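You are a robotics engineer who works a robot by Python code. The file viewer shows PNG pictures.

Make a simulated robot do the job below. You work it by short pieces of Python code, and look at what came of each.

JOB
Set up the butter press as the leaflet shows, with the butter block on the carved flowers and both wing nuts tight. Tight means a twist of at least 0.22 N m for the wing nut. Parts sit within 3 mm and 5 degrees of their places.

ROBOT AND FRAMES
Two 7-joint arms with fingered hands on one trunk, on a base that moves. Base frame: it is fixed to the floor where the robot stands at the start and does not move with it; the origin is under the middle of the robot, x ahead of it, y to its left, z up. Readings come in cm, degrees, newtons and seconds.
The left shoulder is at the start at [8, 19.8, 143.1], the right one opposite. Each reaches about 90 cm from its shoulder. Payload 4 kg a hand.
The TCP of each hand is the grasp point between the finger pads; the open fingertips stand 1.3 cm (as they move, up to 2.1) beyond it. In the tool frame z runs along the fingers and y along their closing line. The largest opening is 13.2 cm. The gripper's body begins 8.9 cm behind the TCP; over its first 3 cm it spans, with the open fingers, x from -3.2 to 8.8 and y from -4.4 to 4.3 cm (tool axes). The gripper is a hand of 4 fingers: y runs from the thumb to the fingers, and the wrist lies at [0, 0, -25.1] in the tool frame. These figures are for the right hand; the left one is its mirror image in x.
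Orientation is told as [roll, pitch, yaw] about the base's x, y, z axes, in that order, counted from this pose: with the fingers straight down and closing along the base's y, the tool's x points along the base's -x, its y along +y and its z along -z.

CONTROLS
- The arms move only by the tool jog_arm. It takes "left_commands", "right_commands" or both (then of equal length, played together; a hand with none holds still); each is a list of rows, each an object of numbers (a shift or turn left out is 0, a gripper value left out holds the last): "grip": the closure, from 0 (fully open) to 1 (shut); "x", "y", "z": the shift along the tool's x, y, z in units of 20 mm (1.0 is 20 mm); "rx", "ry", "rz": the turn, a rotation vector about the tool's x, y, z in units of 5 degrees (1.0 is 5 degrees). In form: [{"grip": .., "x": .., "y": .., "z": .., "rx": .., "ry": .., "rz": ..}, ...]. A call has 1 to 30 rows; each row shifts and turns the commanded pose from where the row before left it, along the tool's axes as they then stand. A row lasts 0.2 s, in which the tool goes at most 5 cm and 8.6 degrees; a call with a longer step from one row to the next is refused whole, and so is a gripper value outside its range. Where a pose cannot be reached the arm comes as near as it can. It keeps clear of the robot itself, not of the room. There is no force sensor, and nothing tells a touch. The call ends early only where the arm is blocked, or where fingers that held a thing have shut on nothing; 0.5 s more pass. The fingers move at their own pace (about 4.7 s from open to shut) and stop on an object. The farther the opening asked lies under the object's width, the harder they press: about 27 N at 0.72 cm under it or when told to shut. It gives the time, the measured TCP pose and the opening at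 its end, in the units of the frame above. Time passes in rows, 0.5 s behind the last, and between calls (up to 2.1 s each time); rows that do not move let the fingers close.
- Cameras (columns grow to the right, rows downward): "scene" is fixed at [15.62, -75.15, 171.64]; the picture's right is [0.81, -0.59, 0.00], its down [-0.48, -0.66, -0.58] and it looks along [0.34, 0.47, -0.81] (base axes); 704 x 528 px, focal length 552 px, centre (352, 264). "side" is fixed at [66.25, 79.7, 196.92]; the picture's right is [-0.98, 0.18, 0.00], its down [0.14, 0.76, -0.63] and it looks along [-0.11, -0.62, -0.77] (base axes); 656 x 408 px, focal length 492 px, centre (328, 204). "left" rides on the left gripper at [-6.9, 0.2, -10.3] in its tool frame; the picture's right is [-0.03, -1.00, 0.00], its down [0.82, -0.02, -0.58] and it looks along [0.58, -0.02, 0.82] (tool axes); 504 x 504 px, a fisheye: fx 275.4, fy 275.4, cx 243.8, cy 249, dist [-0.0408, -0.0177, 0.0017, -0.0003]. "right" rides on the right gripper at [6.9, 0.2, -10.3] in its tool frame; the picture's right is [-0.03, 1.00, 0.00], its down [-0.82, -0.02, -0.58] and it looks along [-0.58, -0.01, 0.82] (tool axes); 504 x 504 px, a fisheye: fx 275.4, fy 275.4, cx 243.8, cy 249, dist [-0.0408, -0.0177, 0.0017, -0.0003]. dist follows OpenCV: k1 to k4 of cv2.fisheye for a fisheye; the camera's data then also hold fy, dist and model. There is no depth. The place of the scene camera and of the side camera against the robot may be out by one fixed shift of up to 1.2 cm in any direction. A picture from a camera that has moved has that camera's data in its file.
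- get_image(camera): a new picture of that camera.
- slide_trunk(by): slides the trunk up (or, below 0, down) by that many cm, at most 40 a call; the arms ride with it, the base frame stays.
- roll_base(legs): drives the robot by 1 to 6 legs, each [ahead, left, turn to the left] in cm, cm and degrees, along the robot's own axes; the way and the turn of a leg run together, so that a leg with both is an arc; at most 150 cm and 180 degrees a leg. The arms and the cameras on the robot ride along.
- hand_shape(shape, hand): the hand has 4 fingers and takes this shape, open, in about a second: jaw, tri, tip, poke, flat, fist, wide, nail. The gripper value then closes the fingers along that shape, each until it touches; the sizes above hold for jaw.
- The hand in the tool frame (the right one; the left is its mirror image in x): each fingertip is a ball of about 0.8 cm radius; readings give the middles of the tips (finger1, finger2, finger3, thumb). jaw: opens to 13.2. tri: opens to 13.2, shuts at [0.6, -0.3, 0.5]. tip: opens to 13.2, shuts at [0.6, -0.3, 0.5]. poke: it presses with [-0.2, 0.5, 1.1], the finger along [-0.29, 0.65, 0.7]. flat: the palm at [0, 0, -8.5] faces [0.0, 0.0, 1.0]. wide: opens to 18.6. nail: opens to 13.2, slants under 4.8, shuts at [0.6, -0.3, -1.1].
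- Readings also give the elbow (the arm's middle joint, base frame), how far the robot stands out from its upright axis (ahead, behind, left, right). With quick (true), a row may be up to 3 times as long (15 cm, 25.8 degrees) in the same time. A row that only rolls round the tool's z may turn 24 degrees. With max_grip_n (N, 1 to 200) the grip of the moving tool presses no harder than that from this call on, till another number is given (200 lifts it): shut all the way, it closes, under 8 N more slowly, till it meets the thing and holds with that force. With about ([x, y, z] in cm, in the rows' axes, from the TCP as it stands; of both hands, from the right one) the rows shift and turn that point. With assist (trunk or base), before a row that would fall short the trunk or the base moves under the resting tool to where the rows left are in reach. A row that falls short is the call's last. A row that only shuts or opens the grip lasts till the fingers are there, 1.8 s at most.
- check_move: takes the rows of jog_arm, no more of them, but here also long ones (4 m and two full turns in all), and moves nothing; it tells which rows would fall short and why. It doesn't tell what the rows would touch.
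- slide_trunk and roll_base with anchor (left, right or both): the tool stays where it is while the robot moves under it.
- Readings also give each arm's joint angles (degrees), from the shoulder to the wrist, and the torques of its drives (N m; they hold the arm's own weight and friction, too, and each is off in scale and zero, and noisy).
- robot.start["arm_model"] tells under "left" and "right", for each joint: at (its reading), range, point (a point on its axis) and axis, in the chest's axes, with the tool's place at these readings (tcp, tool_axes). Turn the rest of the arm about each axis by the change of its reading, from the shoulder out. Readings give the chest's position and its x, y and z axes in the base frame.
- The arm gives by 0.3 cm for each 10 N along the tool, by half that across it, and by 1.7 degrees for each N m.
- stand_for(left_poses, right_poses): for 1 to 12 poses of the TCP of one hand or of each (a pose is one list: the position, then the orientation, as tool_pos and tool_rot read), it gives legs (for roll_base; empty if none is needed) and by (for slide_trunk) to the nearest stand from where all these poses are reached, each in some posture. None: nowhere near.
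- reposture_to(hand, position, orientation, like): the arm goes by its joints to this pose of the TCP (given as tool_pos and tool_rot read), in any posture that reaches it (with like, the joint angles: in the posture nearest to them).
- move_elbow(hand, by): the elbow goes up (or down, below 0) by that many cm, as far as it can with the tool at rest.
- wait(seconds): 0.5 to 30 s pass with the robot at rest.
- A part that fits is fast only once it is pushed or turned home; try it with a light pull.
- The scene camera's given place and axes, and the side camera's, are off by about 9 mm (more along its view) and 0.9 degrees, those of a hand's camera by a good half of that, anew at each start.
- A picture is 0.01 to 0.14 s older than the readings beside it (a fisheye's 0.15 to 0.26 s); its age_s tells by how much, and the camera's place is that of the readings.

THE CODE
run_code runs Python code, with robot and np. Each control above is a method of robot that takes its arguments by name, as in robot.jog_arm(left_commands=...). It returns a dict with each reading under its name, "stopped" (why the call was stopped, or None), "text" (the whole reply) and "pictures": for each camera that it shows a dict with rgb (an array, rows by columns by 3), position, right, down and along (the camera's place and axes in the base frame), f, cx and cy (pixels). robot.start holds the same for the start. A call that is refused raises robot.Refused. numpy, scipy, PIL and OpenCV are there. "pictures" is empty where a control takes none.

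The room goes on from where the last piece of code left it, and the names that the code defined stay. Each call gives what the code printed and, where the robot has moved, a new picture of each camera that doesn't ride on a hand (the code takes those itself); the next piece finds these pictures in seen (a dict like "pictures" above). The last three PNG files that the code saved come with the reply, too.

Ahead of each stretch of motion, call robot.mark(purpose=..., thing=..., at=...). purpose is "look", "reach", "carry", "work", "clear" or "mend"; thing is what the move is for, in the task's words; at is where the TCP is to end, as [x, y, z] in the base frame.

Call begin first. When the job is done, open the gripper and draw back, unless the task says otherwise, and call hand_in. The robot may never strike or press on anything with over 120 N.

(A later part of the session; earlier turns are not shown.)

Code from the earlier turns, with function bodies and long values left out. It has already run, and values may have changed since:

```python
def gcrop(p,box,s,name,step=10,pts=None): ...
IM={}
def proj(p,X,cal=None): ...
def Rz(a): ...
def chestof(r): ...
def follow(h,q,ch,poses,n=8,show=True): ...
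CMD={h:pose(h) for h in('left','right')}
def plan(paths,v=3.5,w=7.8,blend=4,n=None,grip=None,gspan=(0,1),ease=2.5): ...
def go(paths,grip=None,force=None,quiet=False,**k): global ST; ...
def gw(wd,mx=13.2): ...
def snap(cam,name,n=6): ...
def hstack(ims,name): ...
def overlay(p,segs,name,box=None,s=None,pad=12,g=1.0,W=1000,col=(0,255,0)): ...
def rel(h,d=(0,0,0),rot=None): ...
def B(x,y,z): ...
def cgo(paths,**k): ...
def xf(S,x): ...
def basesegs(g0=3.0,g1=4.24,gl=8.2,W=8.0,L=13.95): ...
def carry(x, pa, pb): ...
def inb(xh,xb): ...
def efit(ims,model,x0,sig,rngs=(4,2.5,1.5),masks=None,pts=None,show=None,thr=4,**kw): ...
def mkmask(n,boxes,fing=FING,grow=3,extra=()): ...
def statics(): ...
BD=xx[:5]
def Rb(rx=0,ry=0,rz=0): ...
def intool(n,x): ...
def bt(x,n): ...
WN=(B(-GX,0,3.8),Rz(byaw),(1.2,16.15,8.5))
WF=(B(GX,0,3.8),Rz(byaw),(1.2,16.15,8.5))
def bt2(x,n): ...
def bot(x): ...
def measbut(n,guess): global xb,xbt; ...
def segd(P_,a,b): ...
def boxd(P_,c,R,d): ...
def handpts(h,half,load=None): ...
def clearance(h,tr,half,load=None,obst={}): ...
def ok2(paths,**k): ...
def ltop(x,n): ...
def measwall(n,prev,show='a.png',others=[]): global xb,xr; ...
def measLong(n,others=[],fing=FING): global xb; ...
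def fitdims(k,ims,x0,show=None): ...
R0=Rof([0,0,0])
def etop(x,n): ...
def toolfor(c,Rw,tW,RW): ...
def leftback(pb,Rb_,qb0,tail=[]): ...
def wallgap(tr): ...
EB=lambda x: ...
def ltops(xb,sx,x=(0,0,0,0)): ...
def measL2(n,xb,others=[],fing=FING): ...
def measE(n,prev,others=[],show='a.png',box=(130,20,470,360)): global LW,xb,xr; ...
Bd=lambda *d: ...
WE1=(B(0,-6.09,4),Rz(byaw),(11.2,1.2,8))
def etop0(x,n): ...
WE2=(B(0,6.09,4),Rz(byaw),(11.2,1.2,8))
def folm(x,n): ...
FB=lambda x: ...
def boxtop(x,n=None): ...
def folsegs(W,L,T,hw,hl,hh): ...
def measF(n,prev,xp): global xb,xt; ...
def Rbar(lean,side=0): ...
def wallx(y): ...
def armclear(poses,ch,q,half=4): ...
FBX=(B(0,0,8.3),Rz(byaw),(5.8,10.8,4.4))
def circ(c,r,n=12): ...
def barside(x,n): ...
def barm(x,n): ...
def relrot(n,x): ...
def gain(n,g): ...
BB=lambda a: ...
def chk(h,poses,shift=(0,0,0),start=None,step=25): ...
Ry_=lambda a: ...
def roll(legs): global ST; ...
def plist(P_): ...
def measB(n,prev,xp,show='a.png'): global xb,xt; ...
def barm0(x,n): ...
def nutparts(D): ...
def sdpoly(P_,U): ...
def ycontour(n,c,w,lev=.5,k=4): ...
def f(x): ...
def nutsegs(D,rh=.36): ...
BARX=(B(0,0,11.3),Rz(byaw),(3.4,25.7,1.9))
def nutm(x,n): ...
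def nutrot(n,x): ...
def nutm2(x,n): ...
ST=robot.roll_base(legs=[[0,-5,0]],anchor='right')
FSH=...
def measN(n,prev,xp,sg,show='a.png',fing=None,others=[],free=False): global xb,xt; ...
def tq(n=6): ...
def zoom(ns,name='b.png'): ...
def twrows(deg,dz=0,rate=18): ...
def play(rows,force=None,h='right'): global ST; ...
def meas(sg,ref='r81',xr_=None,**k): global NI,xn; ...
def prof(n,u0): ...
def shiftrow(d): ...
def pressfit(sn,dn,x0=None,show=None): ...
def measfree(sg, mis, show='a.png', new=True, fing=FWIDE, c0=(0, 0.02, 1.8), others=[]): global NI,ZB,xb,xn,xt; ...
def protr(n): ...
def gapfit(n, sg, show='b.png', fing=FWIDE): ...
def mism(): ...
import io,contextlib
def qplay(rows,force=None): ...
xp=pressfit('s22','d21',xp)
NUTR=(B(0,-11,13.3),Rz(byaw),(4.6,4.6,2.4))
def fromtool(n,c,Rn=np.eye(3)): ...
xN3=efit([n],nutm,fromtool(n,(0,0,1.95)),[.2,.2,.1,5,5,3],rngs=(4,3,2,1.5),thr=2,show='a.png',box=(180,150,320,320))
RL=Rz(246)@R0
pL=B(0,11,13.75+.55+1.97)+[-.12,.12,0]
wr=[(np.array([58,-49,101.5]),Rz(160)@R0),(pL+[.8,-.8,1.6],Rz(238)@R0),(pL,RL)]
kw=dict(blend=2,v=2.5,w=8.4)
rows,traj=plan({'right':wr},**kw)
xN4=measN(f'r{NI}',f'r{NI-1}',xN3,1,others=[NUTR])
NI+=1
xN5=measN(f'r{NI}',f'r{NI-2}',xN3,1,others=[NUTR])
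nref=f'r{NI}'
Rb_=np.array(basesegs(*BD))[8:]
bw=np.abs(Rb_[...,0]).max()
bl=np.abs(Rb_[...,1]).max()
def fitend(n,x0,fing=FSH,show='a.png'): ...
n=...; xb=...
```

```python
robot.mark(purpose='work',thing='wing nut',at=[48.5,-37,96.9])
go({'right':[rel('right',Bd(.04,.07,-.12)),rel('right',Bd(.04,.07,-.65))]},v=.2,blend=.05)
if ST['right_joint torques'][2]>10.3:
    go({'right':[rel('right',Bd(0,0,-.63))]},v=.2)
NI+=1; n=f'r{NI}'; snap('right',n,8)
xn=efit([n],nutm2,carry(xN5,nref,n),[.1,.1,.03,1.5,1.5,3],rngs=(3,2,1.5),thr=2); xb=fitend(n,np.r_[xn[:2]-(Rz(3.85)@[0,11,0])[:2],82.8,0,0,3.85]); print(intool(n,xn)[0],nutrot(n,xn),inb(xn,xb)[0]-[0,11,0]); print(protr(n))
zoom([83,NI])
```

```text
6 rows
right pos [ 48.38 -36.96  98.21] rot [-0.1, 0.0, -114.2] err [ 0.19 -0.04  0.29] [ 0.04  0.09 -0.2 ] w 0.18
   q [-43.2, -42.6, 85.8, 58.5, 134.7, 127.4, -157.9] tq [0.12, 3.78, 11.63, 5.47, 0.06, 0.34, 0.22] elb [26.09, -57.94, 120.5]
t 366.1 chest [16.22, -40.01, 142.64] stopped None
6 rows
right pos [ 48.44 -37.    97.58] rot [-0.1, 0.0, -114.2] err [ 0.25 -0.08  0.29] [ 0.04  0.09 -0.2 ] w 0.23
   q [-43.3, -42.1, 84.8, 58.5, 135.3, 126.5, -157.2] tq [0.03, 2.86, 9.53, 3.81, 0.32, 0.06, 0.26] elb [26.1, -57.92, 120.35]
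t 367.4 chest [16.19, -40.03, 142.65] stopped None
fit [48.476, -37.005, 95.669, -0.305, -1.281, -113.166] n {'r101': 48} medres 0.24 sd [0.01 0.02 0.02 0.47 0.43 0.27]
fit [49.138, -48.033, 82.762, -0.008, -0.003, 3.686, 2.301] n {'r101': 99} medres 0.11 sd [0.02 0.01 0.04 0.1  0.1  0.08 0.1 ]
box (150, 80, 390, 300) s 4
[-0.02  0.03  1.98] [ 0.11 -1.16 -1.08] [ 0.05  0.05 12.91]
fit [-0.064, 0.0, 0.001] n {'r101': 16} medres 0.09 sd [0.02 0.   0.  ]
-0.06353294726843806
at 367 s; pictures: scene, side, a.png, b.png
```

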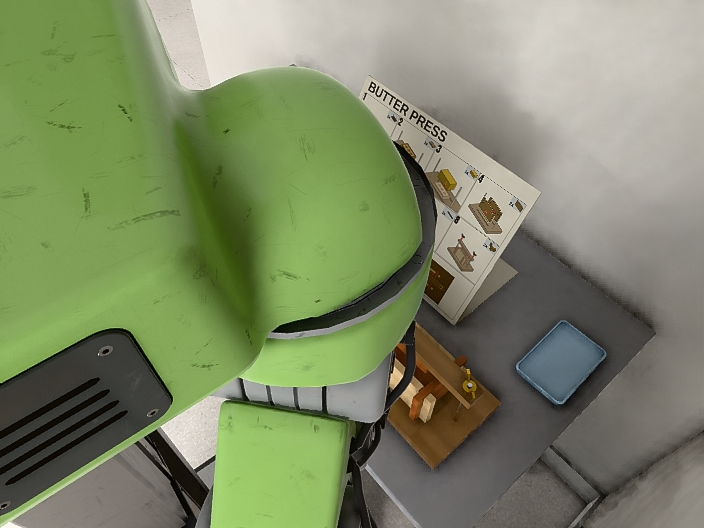

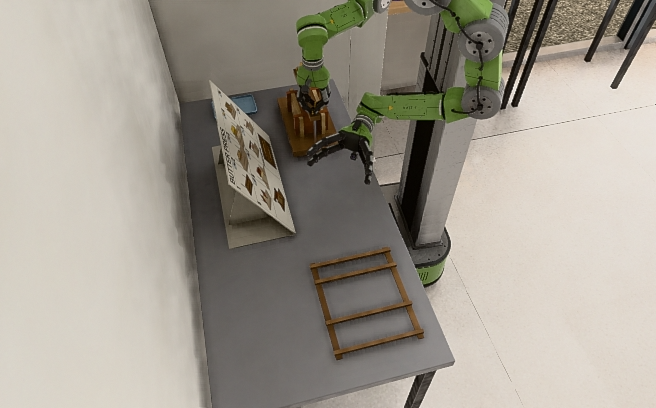

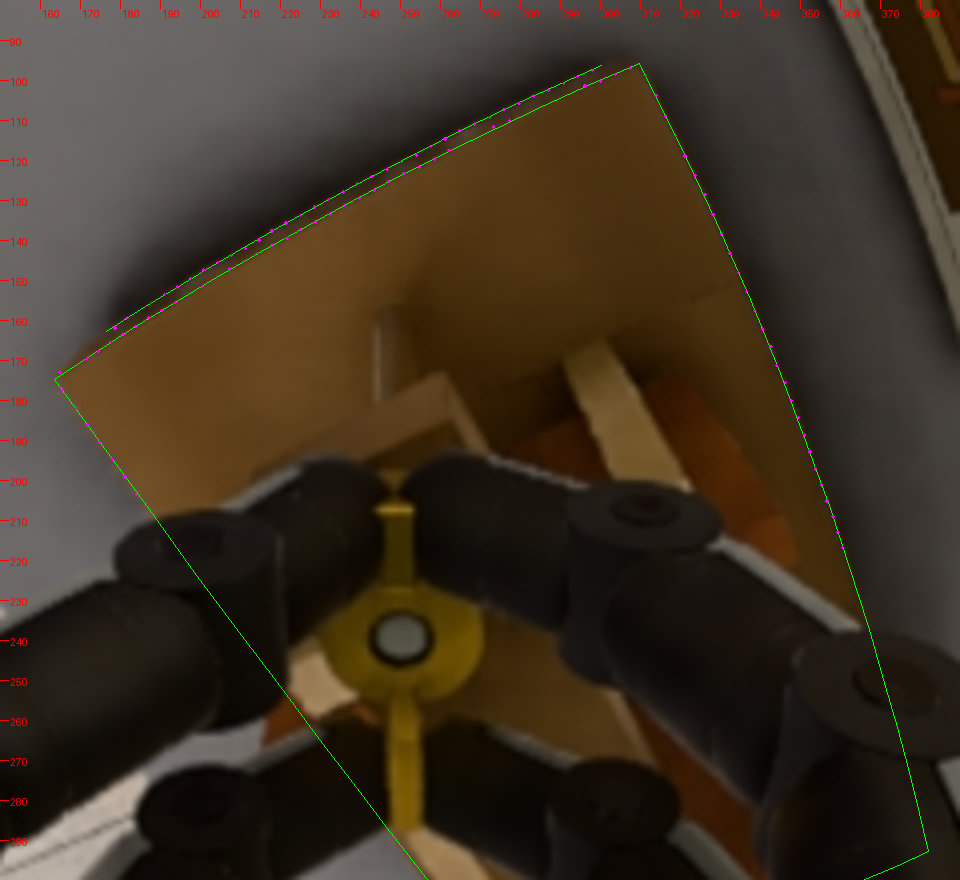

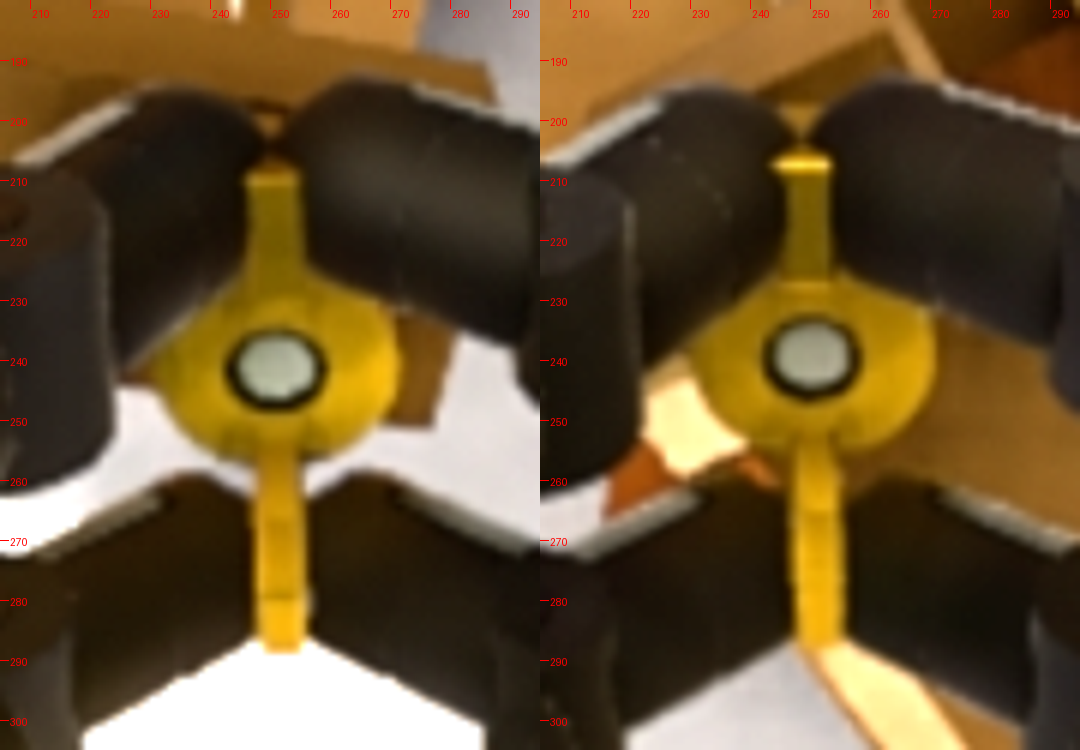

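```python
def cplay(rows,force=None):
    t_=robot.check_move(right_commands=rows)['text'].split('\n')[0]
    if 'short' in t_: print(t_); raise RuntimeError('reach')
    r=qplay(rows,force); print('   allow',[ST[k] for k in ST if 'allow' in k],'q',ST['right_joint angles']); return r
def measL_(mis,c0=(0,.02,1.8),show='a.png'):
    global NI,xn
    NI+=1; n=f'r{NI}'; snap('right',n,8); best=None
    with contextlib.redirect_stdout(io.StringIO()):
        xn=efit([n],nutm2,fromtool(n,c0,Rz(-mis)),[.2,.2,.2,.3,.3,4],rngs=(4,3,2,1.5),thr=2,show=show,box=(180,170,320,310)); pr=protr(n)
    print('nut in tool',intool(n,xn)[0],'mis',-nutrot(n,xn)[2].round(1),'protrusion',round(pr,3)); return pr
cplay(twrows(342,dz=.06,rate=18)); TOT=342
measL_(1,(0,.03,1.93))
```

```text
yaw -96.2 lag -0.2 J7 160.0 tq [0.81, 5.0, 9.59, 4.21, -0.41, -0.36, 0.15] mis 0.9 w 0.2 z 97.5 t 371.9
   allow [[10.0, -360.0]] q [-43.1, -15.5, 35.0, 96.9, 110.7, 158.8, 160.0]
nut in tool [-0.23  0.01  2.21] mis 2.1 protrusion -0.089
at 372 s; pictures: scene, side, a.png
```

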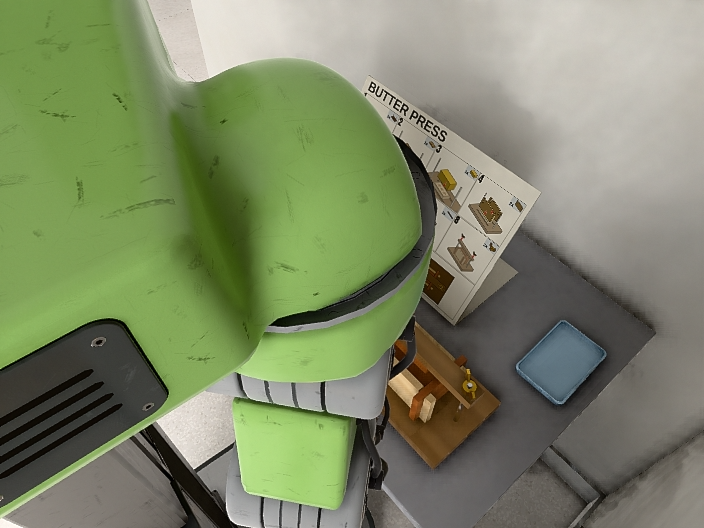

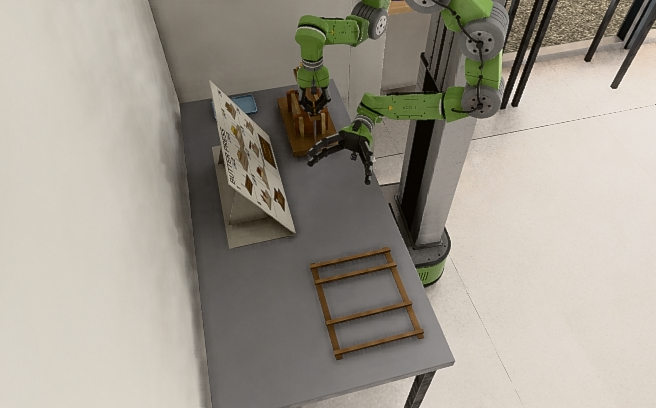

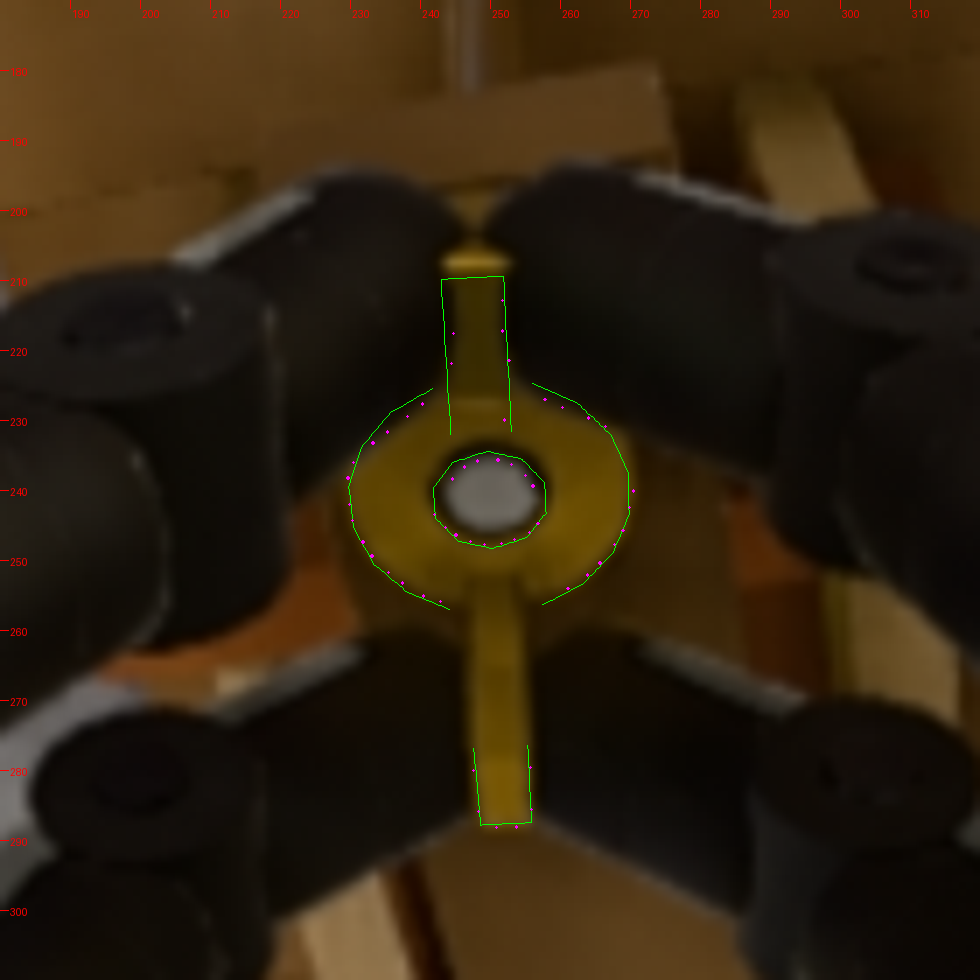

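```python
prof('r101',250.3); prof('r102',250.3)
cplay([{'grip':gw(4.3)}]+twrows(-356,rate=23.5))
measL_(6,(0,.02,1.9))
```

```text
r101
 v [228 229 230 231 232 233 234 235 236 237 238 239 240 241 242 243 244 245 246 247 248 249 250 251 252 253 254 255 256 257 258 259 260 261]
 R [ 87  81  81  78  57  45  58  69  76  79  82  83  84  87  87  70  43  21  35  65  85  87  86  82  78  76  78  83  87  91  96 100 105 108]
 B [ 4  0  3  8  4 11 37 54 62 64 67 68 69 72 73 56 28  0  0  4  8  4  2  2  0  0  0  1  1  2  2  3  4  4]
r102
 v [228 229 230 231 232 233 234 235 236 237 238 239 240 241 242 243 244 245 246 247 248 249 250 251 252 253 254 255 256 257 258 259 260 261]
 R [ 88  83  83  80  61  36  31  62  86 100 103 103 104 104 107 107  95  72  49  68  94  98  94  84  72  67  69  71  74  77  80  84  88  90]
 B [ 9  1  3  7  3  0  7 47 73 86 89 89 89 90 92 92 80 50 11  6 11  6  5  2  0  0  0  1  1  1  1  2  3  3]
yaw -99.9 lag 0.1 J7 -170.0 tq [0.52, 4.33, 11.98, 5.81, 0.19, 0.06, 0.18] mis -0.7 w 4.21 z 97.47 t 377.2
   allow [[360.0, 0.0]] q [-43.1, -43.5, 86.9, 56.1, 136.9, 123.6, -170.0]
nut in tool [0.22 0.01 1.75] mis 6.2 protrusion 0.044
at 377 s; pictures: scene, side, a.png
```

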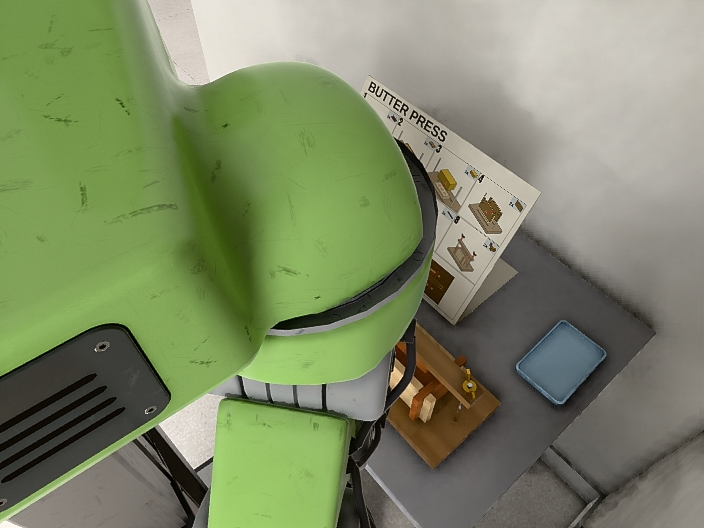

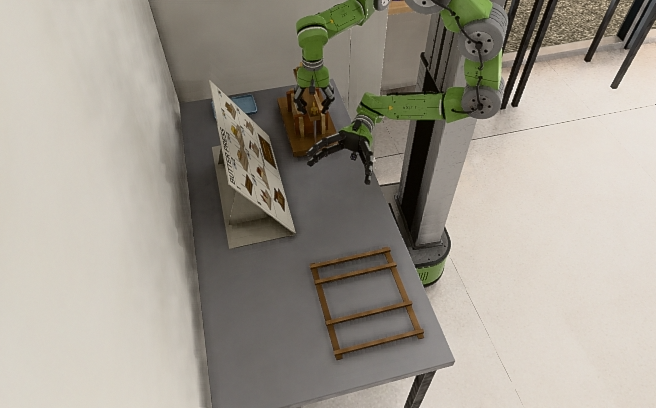

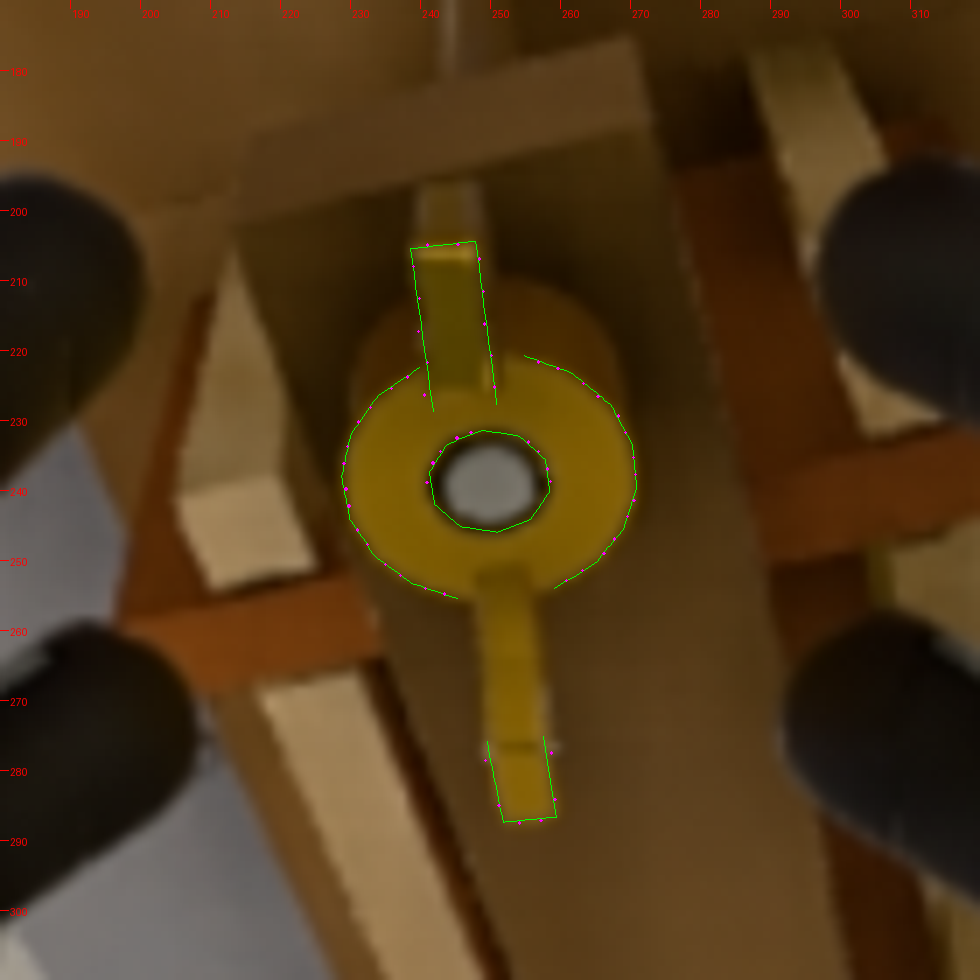

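```python
cplay([{'x':.06}]+[{'grip':1.0}]+twrows(356,dz=.16,rate=20),force=16); TOT+=359
cplay([{'grip':gw(4.3)}]+twrows(-356,dz=-.03,rate=23.5))
pr=measL_(6,(0.05,.02,1.8),show='b.png'); tN=intool(f'r{NI}',xn)[0]
assert abs(tN[0]-.05)<.2 and abs(tN[1])<.15 and pr<.22
cplay([{'grip':1.0}]+twrows(356,dz=.15,rate=20),force=16); TOT+=359
cplay([{'grip':gw(4.3)}]+twrows(-356,dz=-.03,rate=23.5))
pr=measL_(6,(0.05,.02,1.8))
snap('side','d22',8); snap('scene','s23',8); gcrop(IM['s23'],(440,360,500,420),12,'c.png');
```

```text
yaw -96.1 lag -0.1 J7 159.1 tq [0.52, 7.61, 10.72, 6.05, -0.16, -0.05, 0.24] mis 5.4 w 0.32 z 97.18 t 383.1
   allow [[10.0, -360.0]] q [-43.1, -12.9, 29.7, 99.9, 110.1, 159.6, 159.1]
yaw -100.3 lag -0.3 J7 -169.2 tq [0.58, 3.91, 12.29, 5.56, 0.13, 0.02, 0.15] mis -0.7 w 4.4 z 97.35 t 388.7
   allow [[360.0, 0.0]] q [-43.2, -43.7, 87.9, 55.0, 137.4, 123.0, -169.2]
nut in tool [ 0.01 -0.01  1.78] mis 10.8 protrusion 0.154
yaw -96.3 lag -0.3 J7 158.3 tq [-0.2, 6.72, 8.67, 4.67, 0.06, 0.27, 0.25] mis 8.5 w 0.45 z 97.11 t 395.2
   allow [[10.0, -360.0]] q [-43.1, -10.9, 25.8, 102.3, 108.8, 160.8, 158.3]
yaw -100.0 lag 0.0 J7 -168.9 tq [0.42, 4.8, 12.32, 5.31, 0.09, 0.04, 0.27] mis 0.1 w 4.31 z 96.93 t 400.2
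   allow [[360.0, 0.0]] q [-43.3, -42.9, 86.2, 55.3, 137.8, 122.3, -168.9]
nut in tool [-0.05 -0.03  1.68] mis 6.8 protrusion 0.31
at 400 s; pictures: scene, side, b.png, a.png, c.png
```

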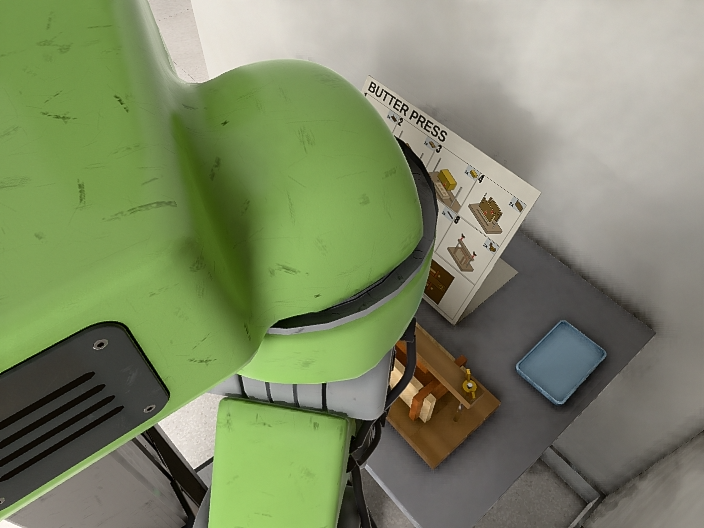

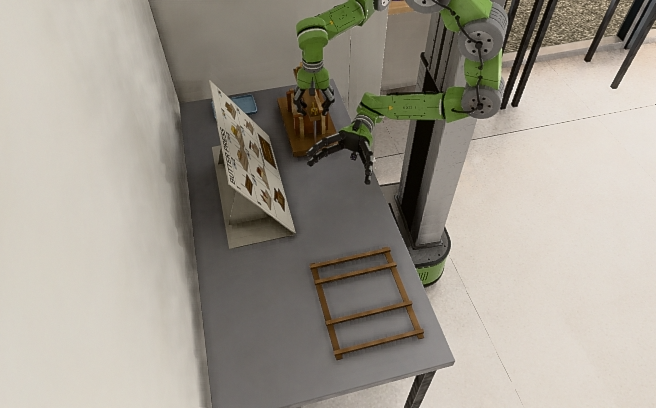

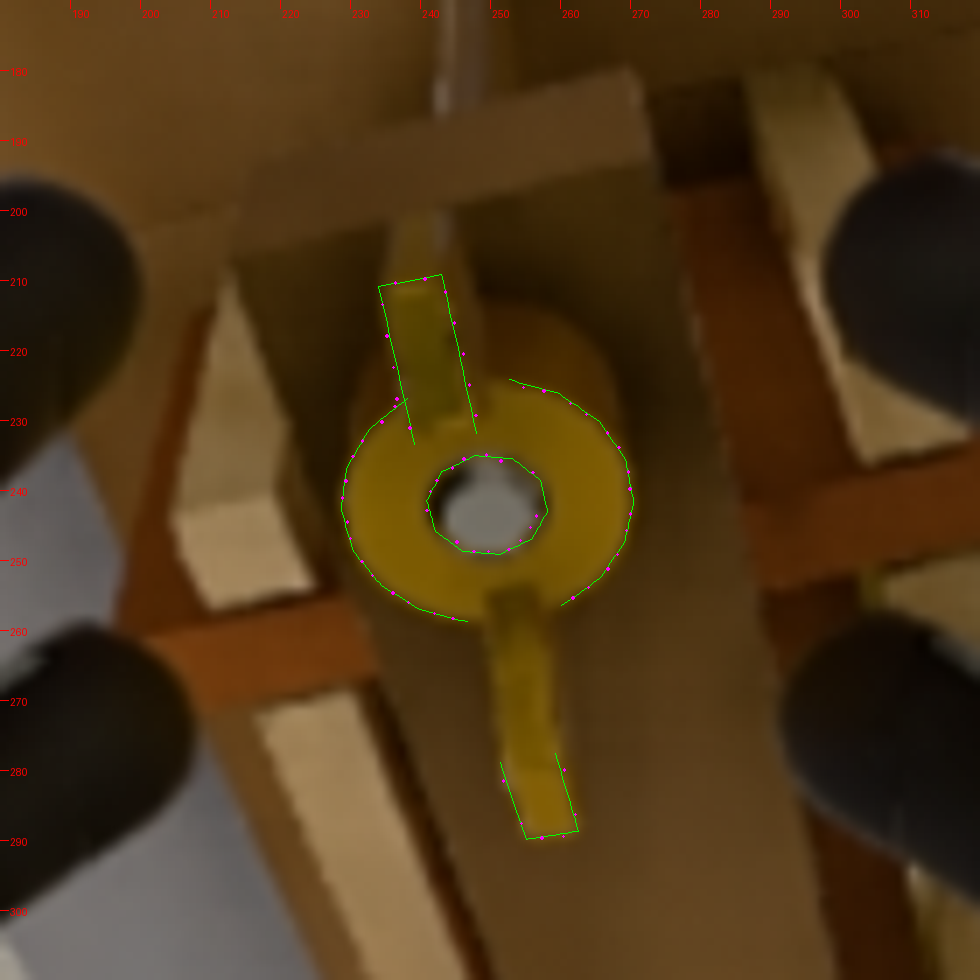

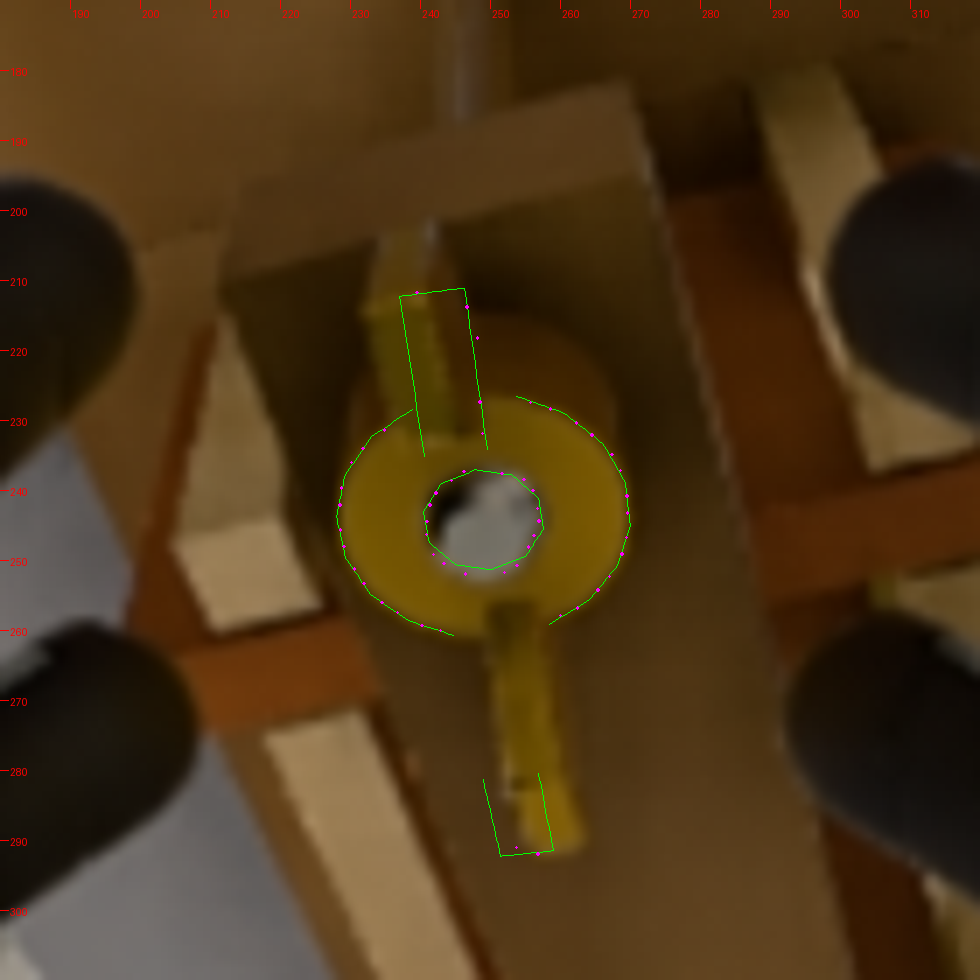

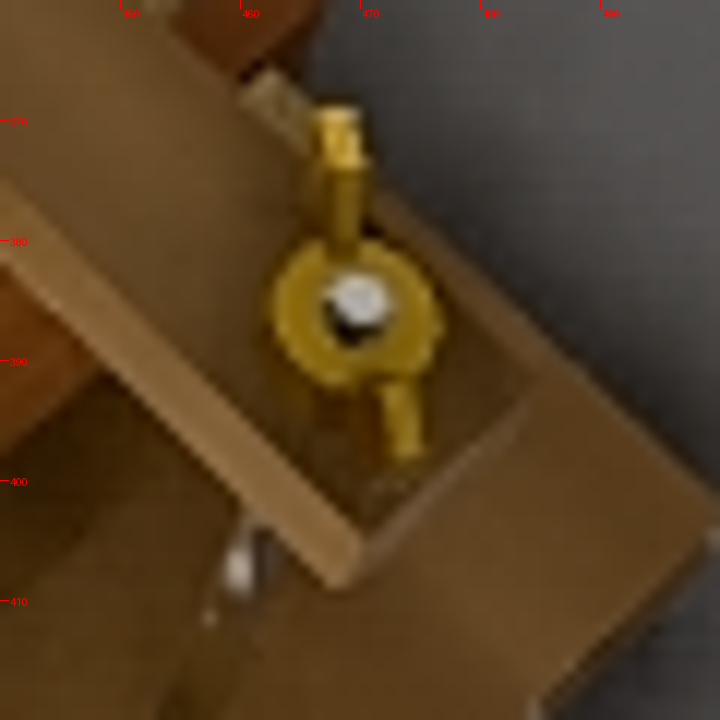

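```python
import inspect
c=measfree(1,13.5,c0=(-0.05,-0.03,1.68))
print(c, TOT)
from PIL import Image
p=IM[f'r{NI}']
Image.fromarray(np.clip(p['rgb'],0,255).astype('uint8')).resize((1008,1008),Image.LANCZOS).save('b.png')
print(CMD['right'][0])
```

```text
fit [48.437, -37.115, 95.36, -0.03, 0.016, 92.66] n {'r106': 60} medres 0.19 sd [0.01 0.03 0.05 0.22 0.24 0.25]
box (180, 170, 320, 310) s 7
fit [49.396, -48.21, 82.733, -0.005, 0.001, 5.21] n {'r106': 66} medres 0.07 sd [0.02 0.01 0.04 0.1  0.1  0.09]
fit [49.437, -48.185, 82.744, -0.023, 0.007, 5.329] n {'r106': 30} medres 0.15 sd [0.02 0.04 0.04 0.08 0.08 0.15]
nut in tool [-0.03 -0.03  1.64] [ -0.06  -0.11 -12.69] vs rod [ 0.05  0.14 12.63] | by ray: bottom z 12.413 in tool [-0.18 -0.04  1.86]
[-0.1  -0.04  1.75] 1060
[ 48.21 -36.81  96.98]
at 400 s; pictures: a.png, b.png
```

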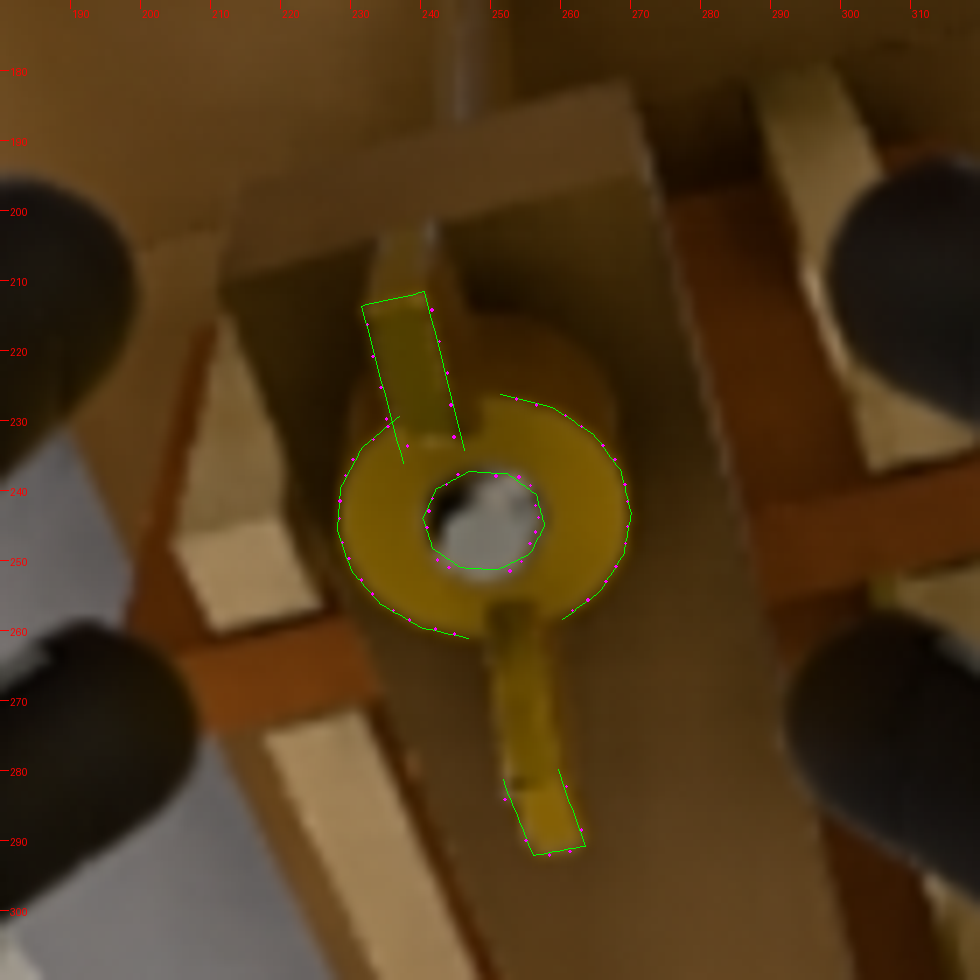

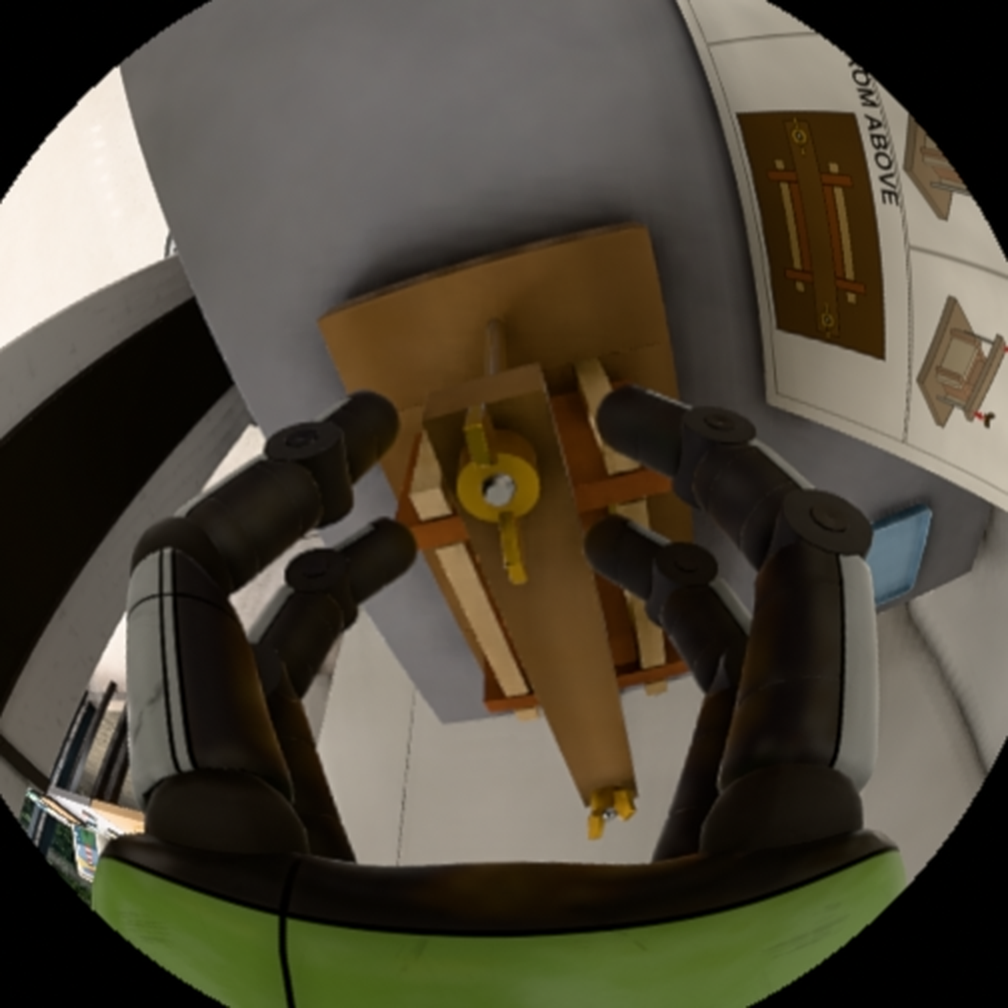

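```python
robot.mark(purpose='work',thing='wing nut',at=[48.4,-36.9,97.0])
r=twrows(100,dz=-0.05,rate=20)
tq=cplay([{'grip':1.0}]+r,force=25); TOT+=100
pr=measL_(-mism() if False else mism(),c0=(-0.05,0,1.78))
```

```text
yaw 159.5 lag -0.5 J7 -74.7 tq [-0.21, 8.93, 15.66, 7.97, 0.06, -0.18, 0.23] mis 6.7 w 0.3 z 96.78 t 403.9
   allow [[270.0, -100.0]] q [-43.3, -35.2, 70.6, 69.1, 131.4, 132.3, -74.7]
nut in tool [ 0.01 -0.04  1.51] mis 6.0 protrusion 0.354
at 404 s; pictures: scene, side, a.png
```

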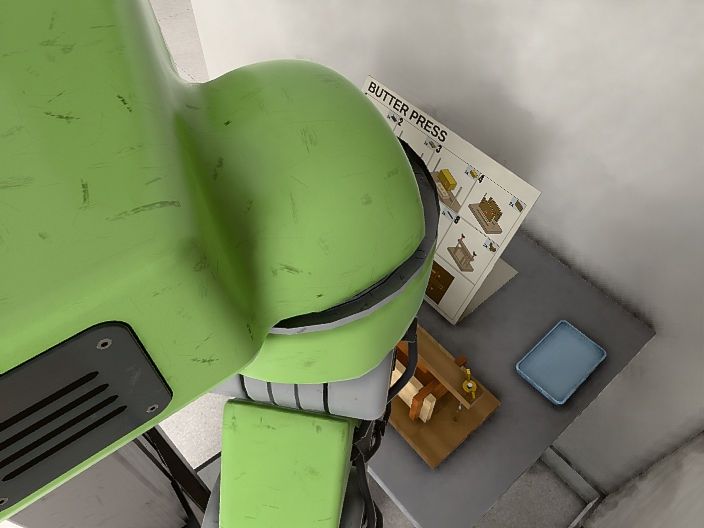

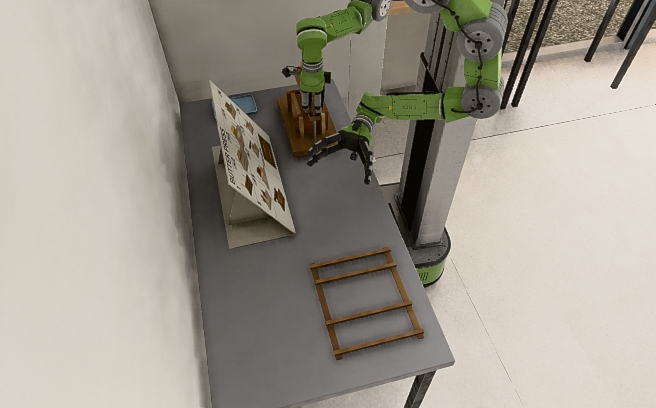

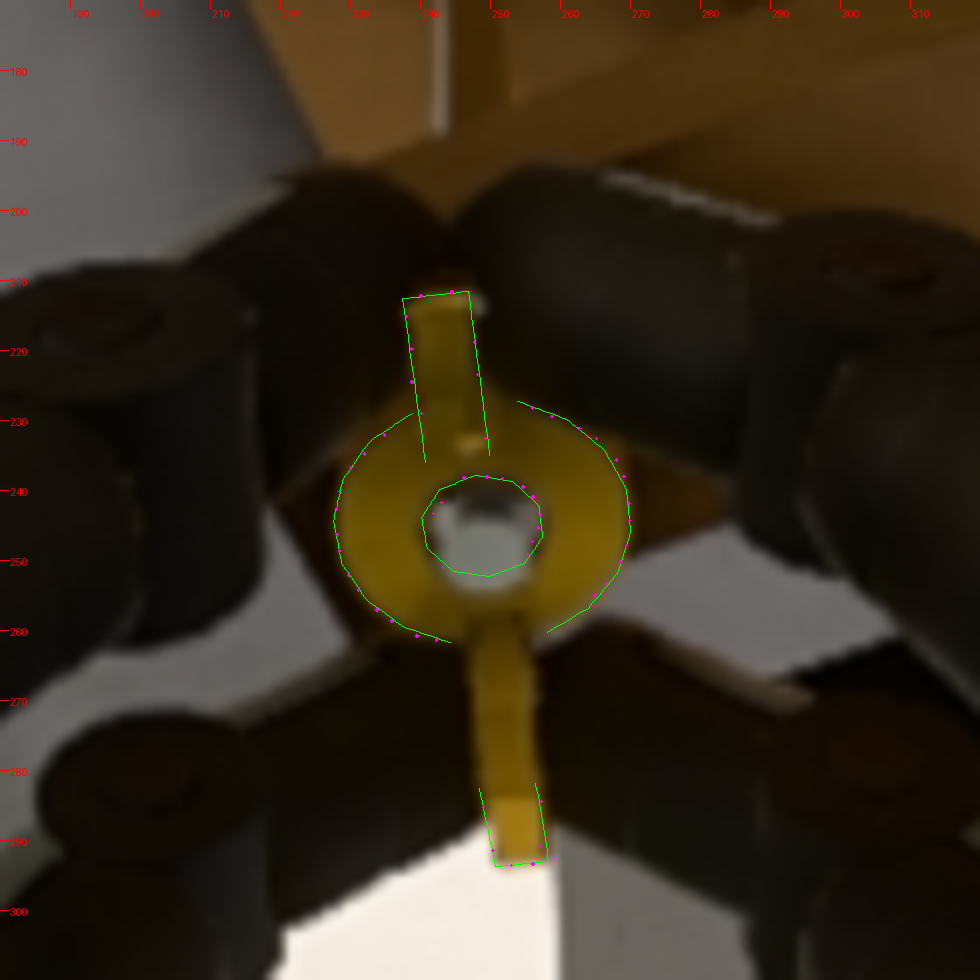

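```python
log=[]
m0=mism()
for i in range(8):
    tq=qplay(twrows(30,dz=-0.075 if i<2 else 0,rate=15)); TOT+=30
    log.append((TOT,tq,mism()))
    if tq>0.36 or abs(mism()-m0)>3: break
print(log,[ST[k] for k in ST if 'allow' in k])
pr=measL_(mism(),c0=(0,0,1.7))
```

```text
yaw 129.6 lag -0.4 J7 -47.2 tq [0.38, 9.78, 16.44, 8.13, 0.09, 0.18, 0.25] mis 6.7 w 0.3 z 96.85 t 404.6
yaw 99.6 lag -0.4 J7 -19.8 tq [-0.43, 9.8, 16.38, 9.02, 0.29, 0.26, 0.15] mis 6.7 w 0.3 z 96.89 t 405.5
yaw 69.5 lag -0.5 J7 7.8 tq [-0.16, 9.66, 15.79, 8.17, 0.25, 0.38, 0.22] mis 5.9 w 0.3 z 96.9 t 406.3
yaw 39.7 lag -0.3 J7 35.0 tq [0.7, 9.34, 15.78, 8.7, 0.15, 0.22, 0.21] mis 5.9 w 0.3 z 96.83 t 407.2
yaw 9.7 lag -0.3 J7 61.4 tq [0.29, 7.87, 13.73, 7.89, -0.01, 0.26, 0.19] mis 5.9 w 0.3 z 97.02 t 408.1
yaw -20.2 lag -0.2 J7 88.2 tq [0.93, 7.72, 12.63, 7.14, -0.26, 0.38, 0.2] mis 5.9 w 0.3 z 97.02 t 409.0
yaw -50.1 lag -0.1 J7 119.4 tq [1.02, 9.38, 13.36, 7.9, -0.04, -0.02, 0.3] mis 5.9 w 0.3 z 97.02 t 409.8
yaw -80.2 lag -0.2 J7 145.6 tq [0.4, 9.51, 13.42, 7.97, -0.08, 0.05, 0.2] mis 5.9 w 0.31 z 97.02 t 410.6
[(1190, 0.25, np.float64(6.696061576531788)), (1220, 0.15, np.float64(6.696061576531788)), (1250, 0.22, np.float64(5.9142409835878595)), (1280, 0.21, np.float64(5.9142409835878595)), (1310, 0.19, np.float64(5.9142409835878595)), (1340, 0.2, np.float64(5.9142409835878595)), (1370, 0.3, np.float64(5.9142409835878595)), (1400, 0.2, np.float64(5.9142409835878595))] [[30.0, -340.0]]
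nut in tool [ 0.05 -0.04  1.46] mis 6.2 protrusion 0.415
at 411 s; pictures: scene, side, a.png
```

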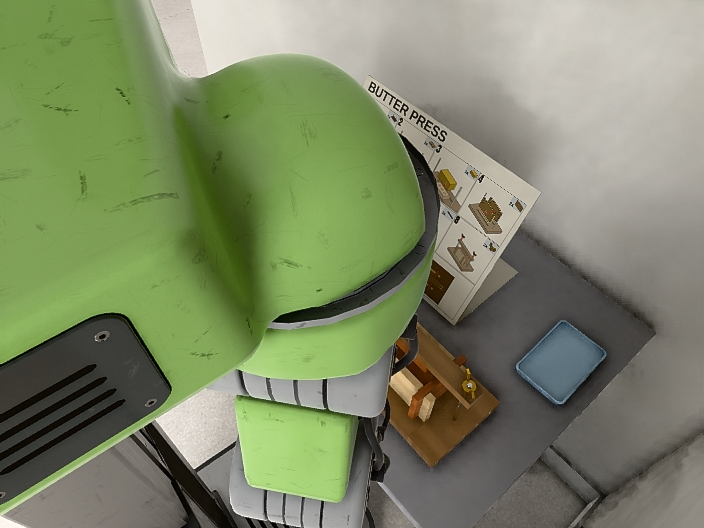

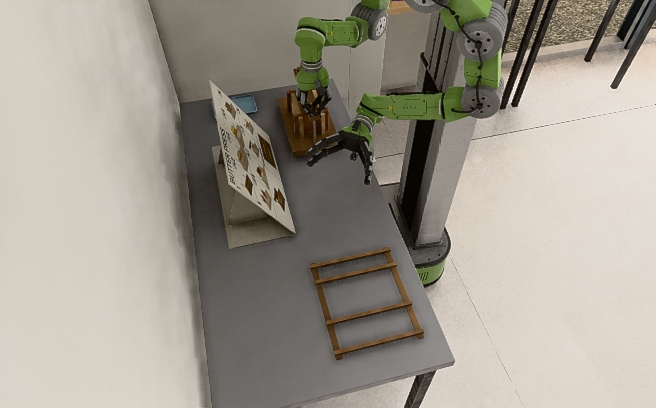

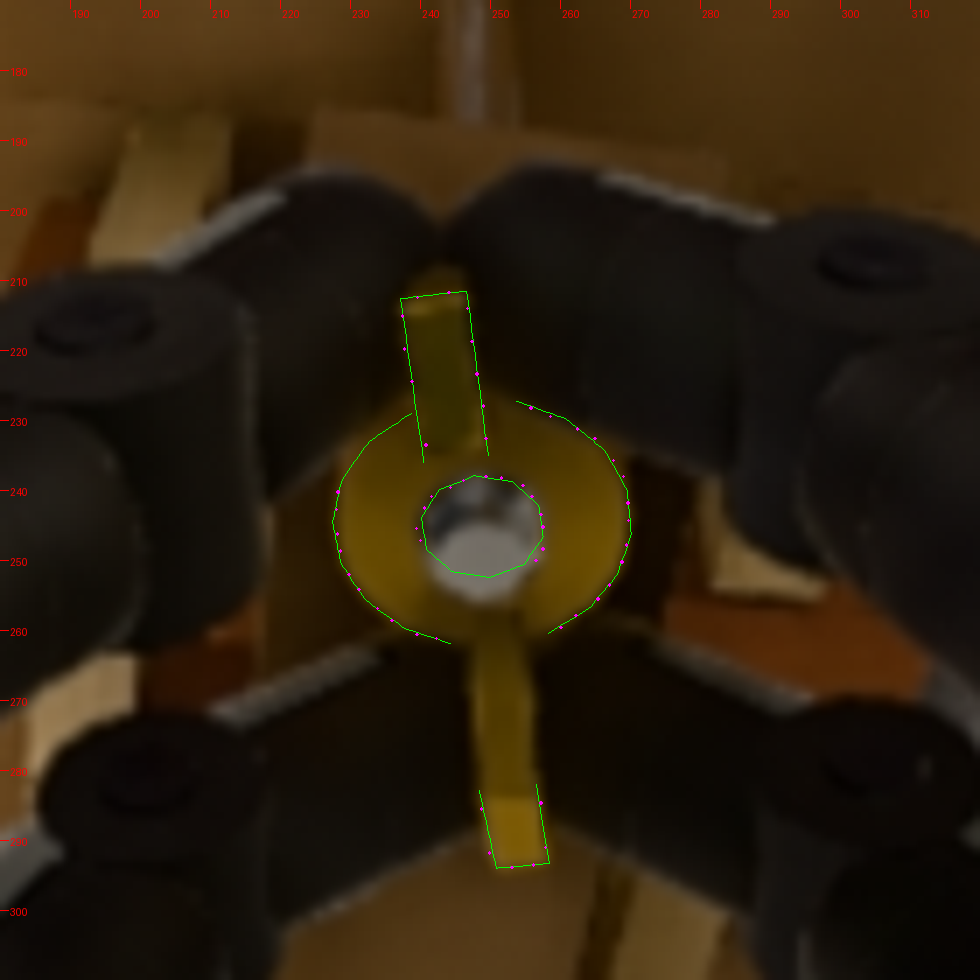

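```python
snap('scene','s24',8); snap('side','d23',8)
xp_new=pressfit('s24','d23',xp)
xp_old=pressfit('s23','d22',xp)
print(xp_old,xp_new)
print(CMD['right'][0], ST['right_tool_pos'],ST['right_tool_rot'],ST['right_fingertips'])
```

```text
fit [49.3, -47.988, 3.067] n {'d23': 38, 's24': 28} medres 0.24 sd [0.03 0.02 0.15]
fit [49.182, -48.193, 3.846] n {'d22': 35, 's23': 29} medres 0.27 sd [0.03 0.02 0.14]
[ 49.18 -48.19   3.85] [ 49.3  -47.99   3.07]
[ 48.21 -36.81  97.18] [48.61, -36.93, 97.02] [-0.2, 0.3, -80.2] [[1.78, 0.39, 0.43], [-1.84, 0.84, 0.51], [-1.84, -0.5, 0.37], [1.78, -0.8, 0.45]]
at 411 s; pictures: none, as the robot has not moved
```

```python
a=[gcrop(gain(n,1.5),(270,80,345,165),9,'/tmp/x.jpg') for n in ('d22','d23')]
hstack(a,'a.png')
a=[gcrop(gain(n,1.2),(385,320,510,480),6,'/tmp/x.jpg') for n in ('s23','s24')]
hstack(a,'b.png')
Image.fromarray(gain(f'r{NI}',1.8)).resize((1008,1008),Image.LANCZOS).save('c.png')
```

```text
at 411 s; pictures: a.png, b.png, c.png
```

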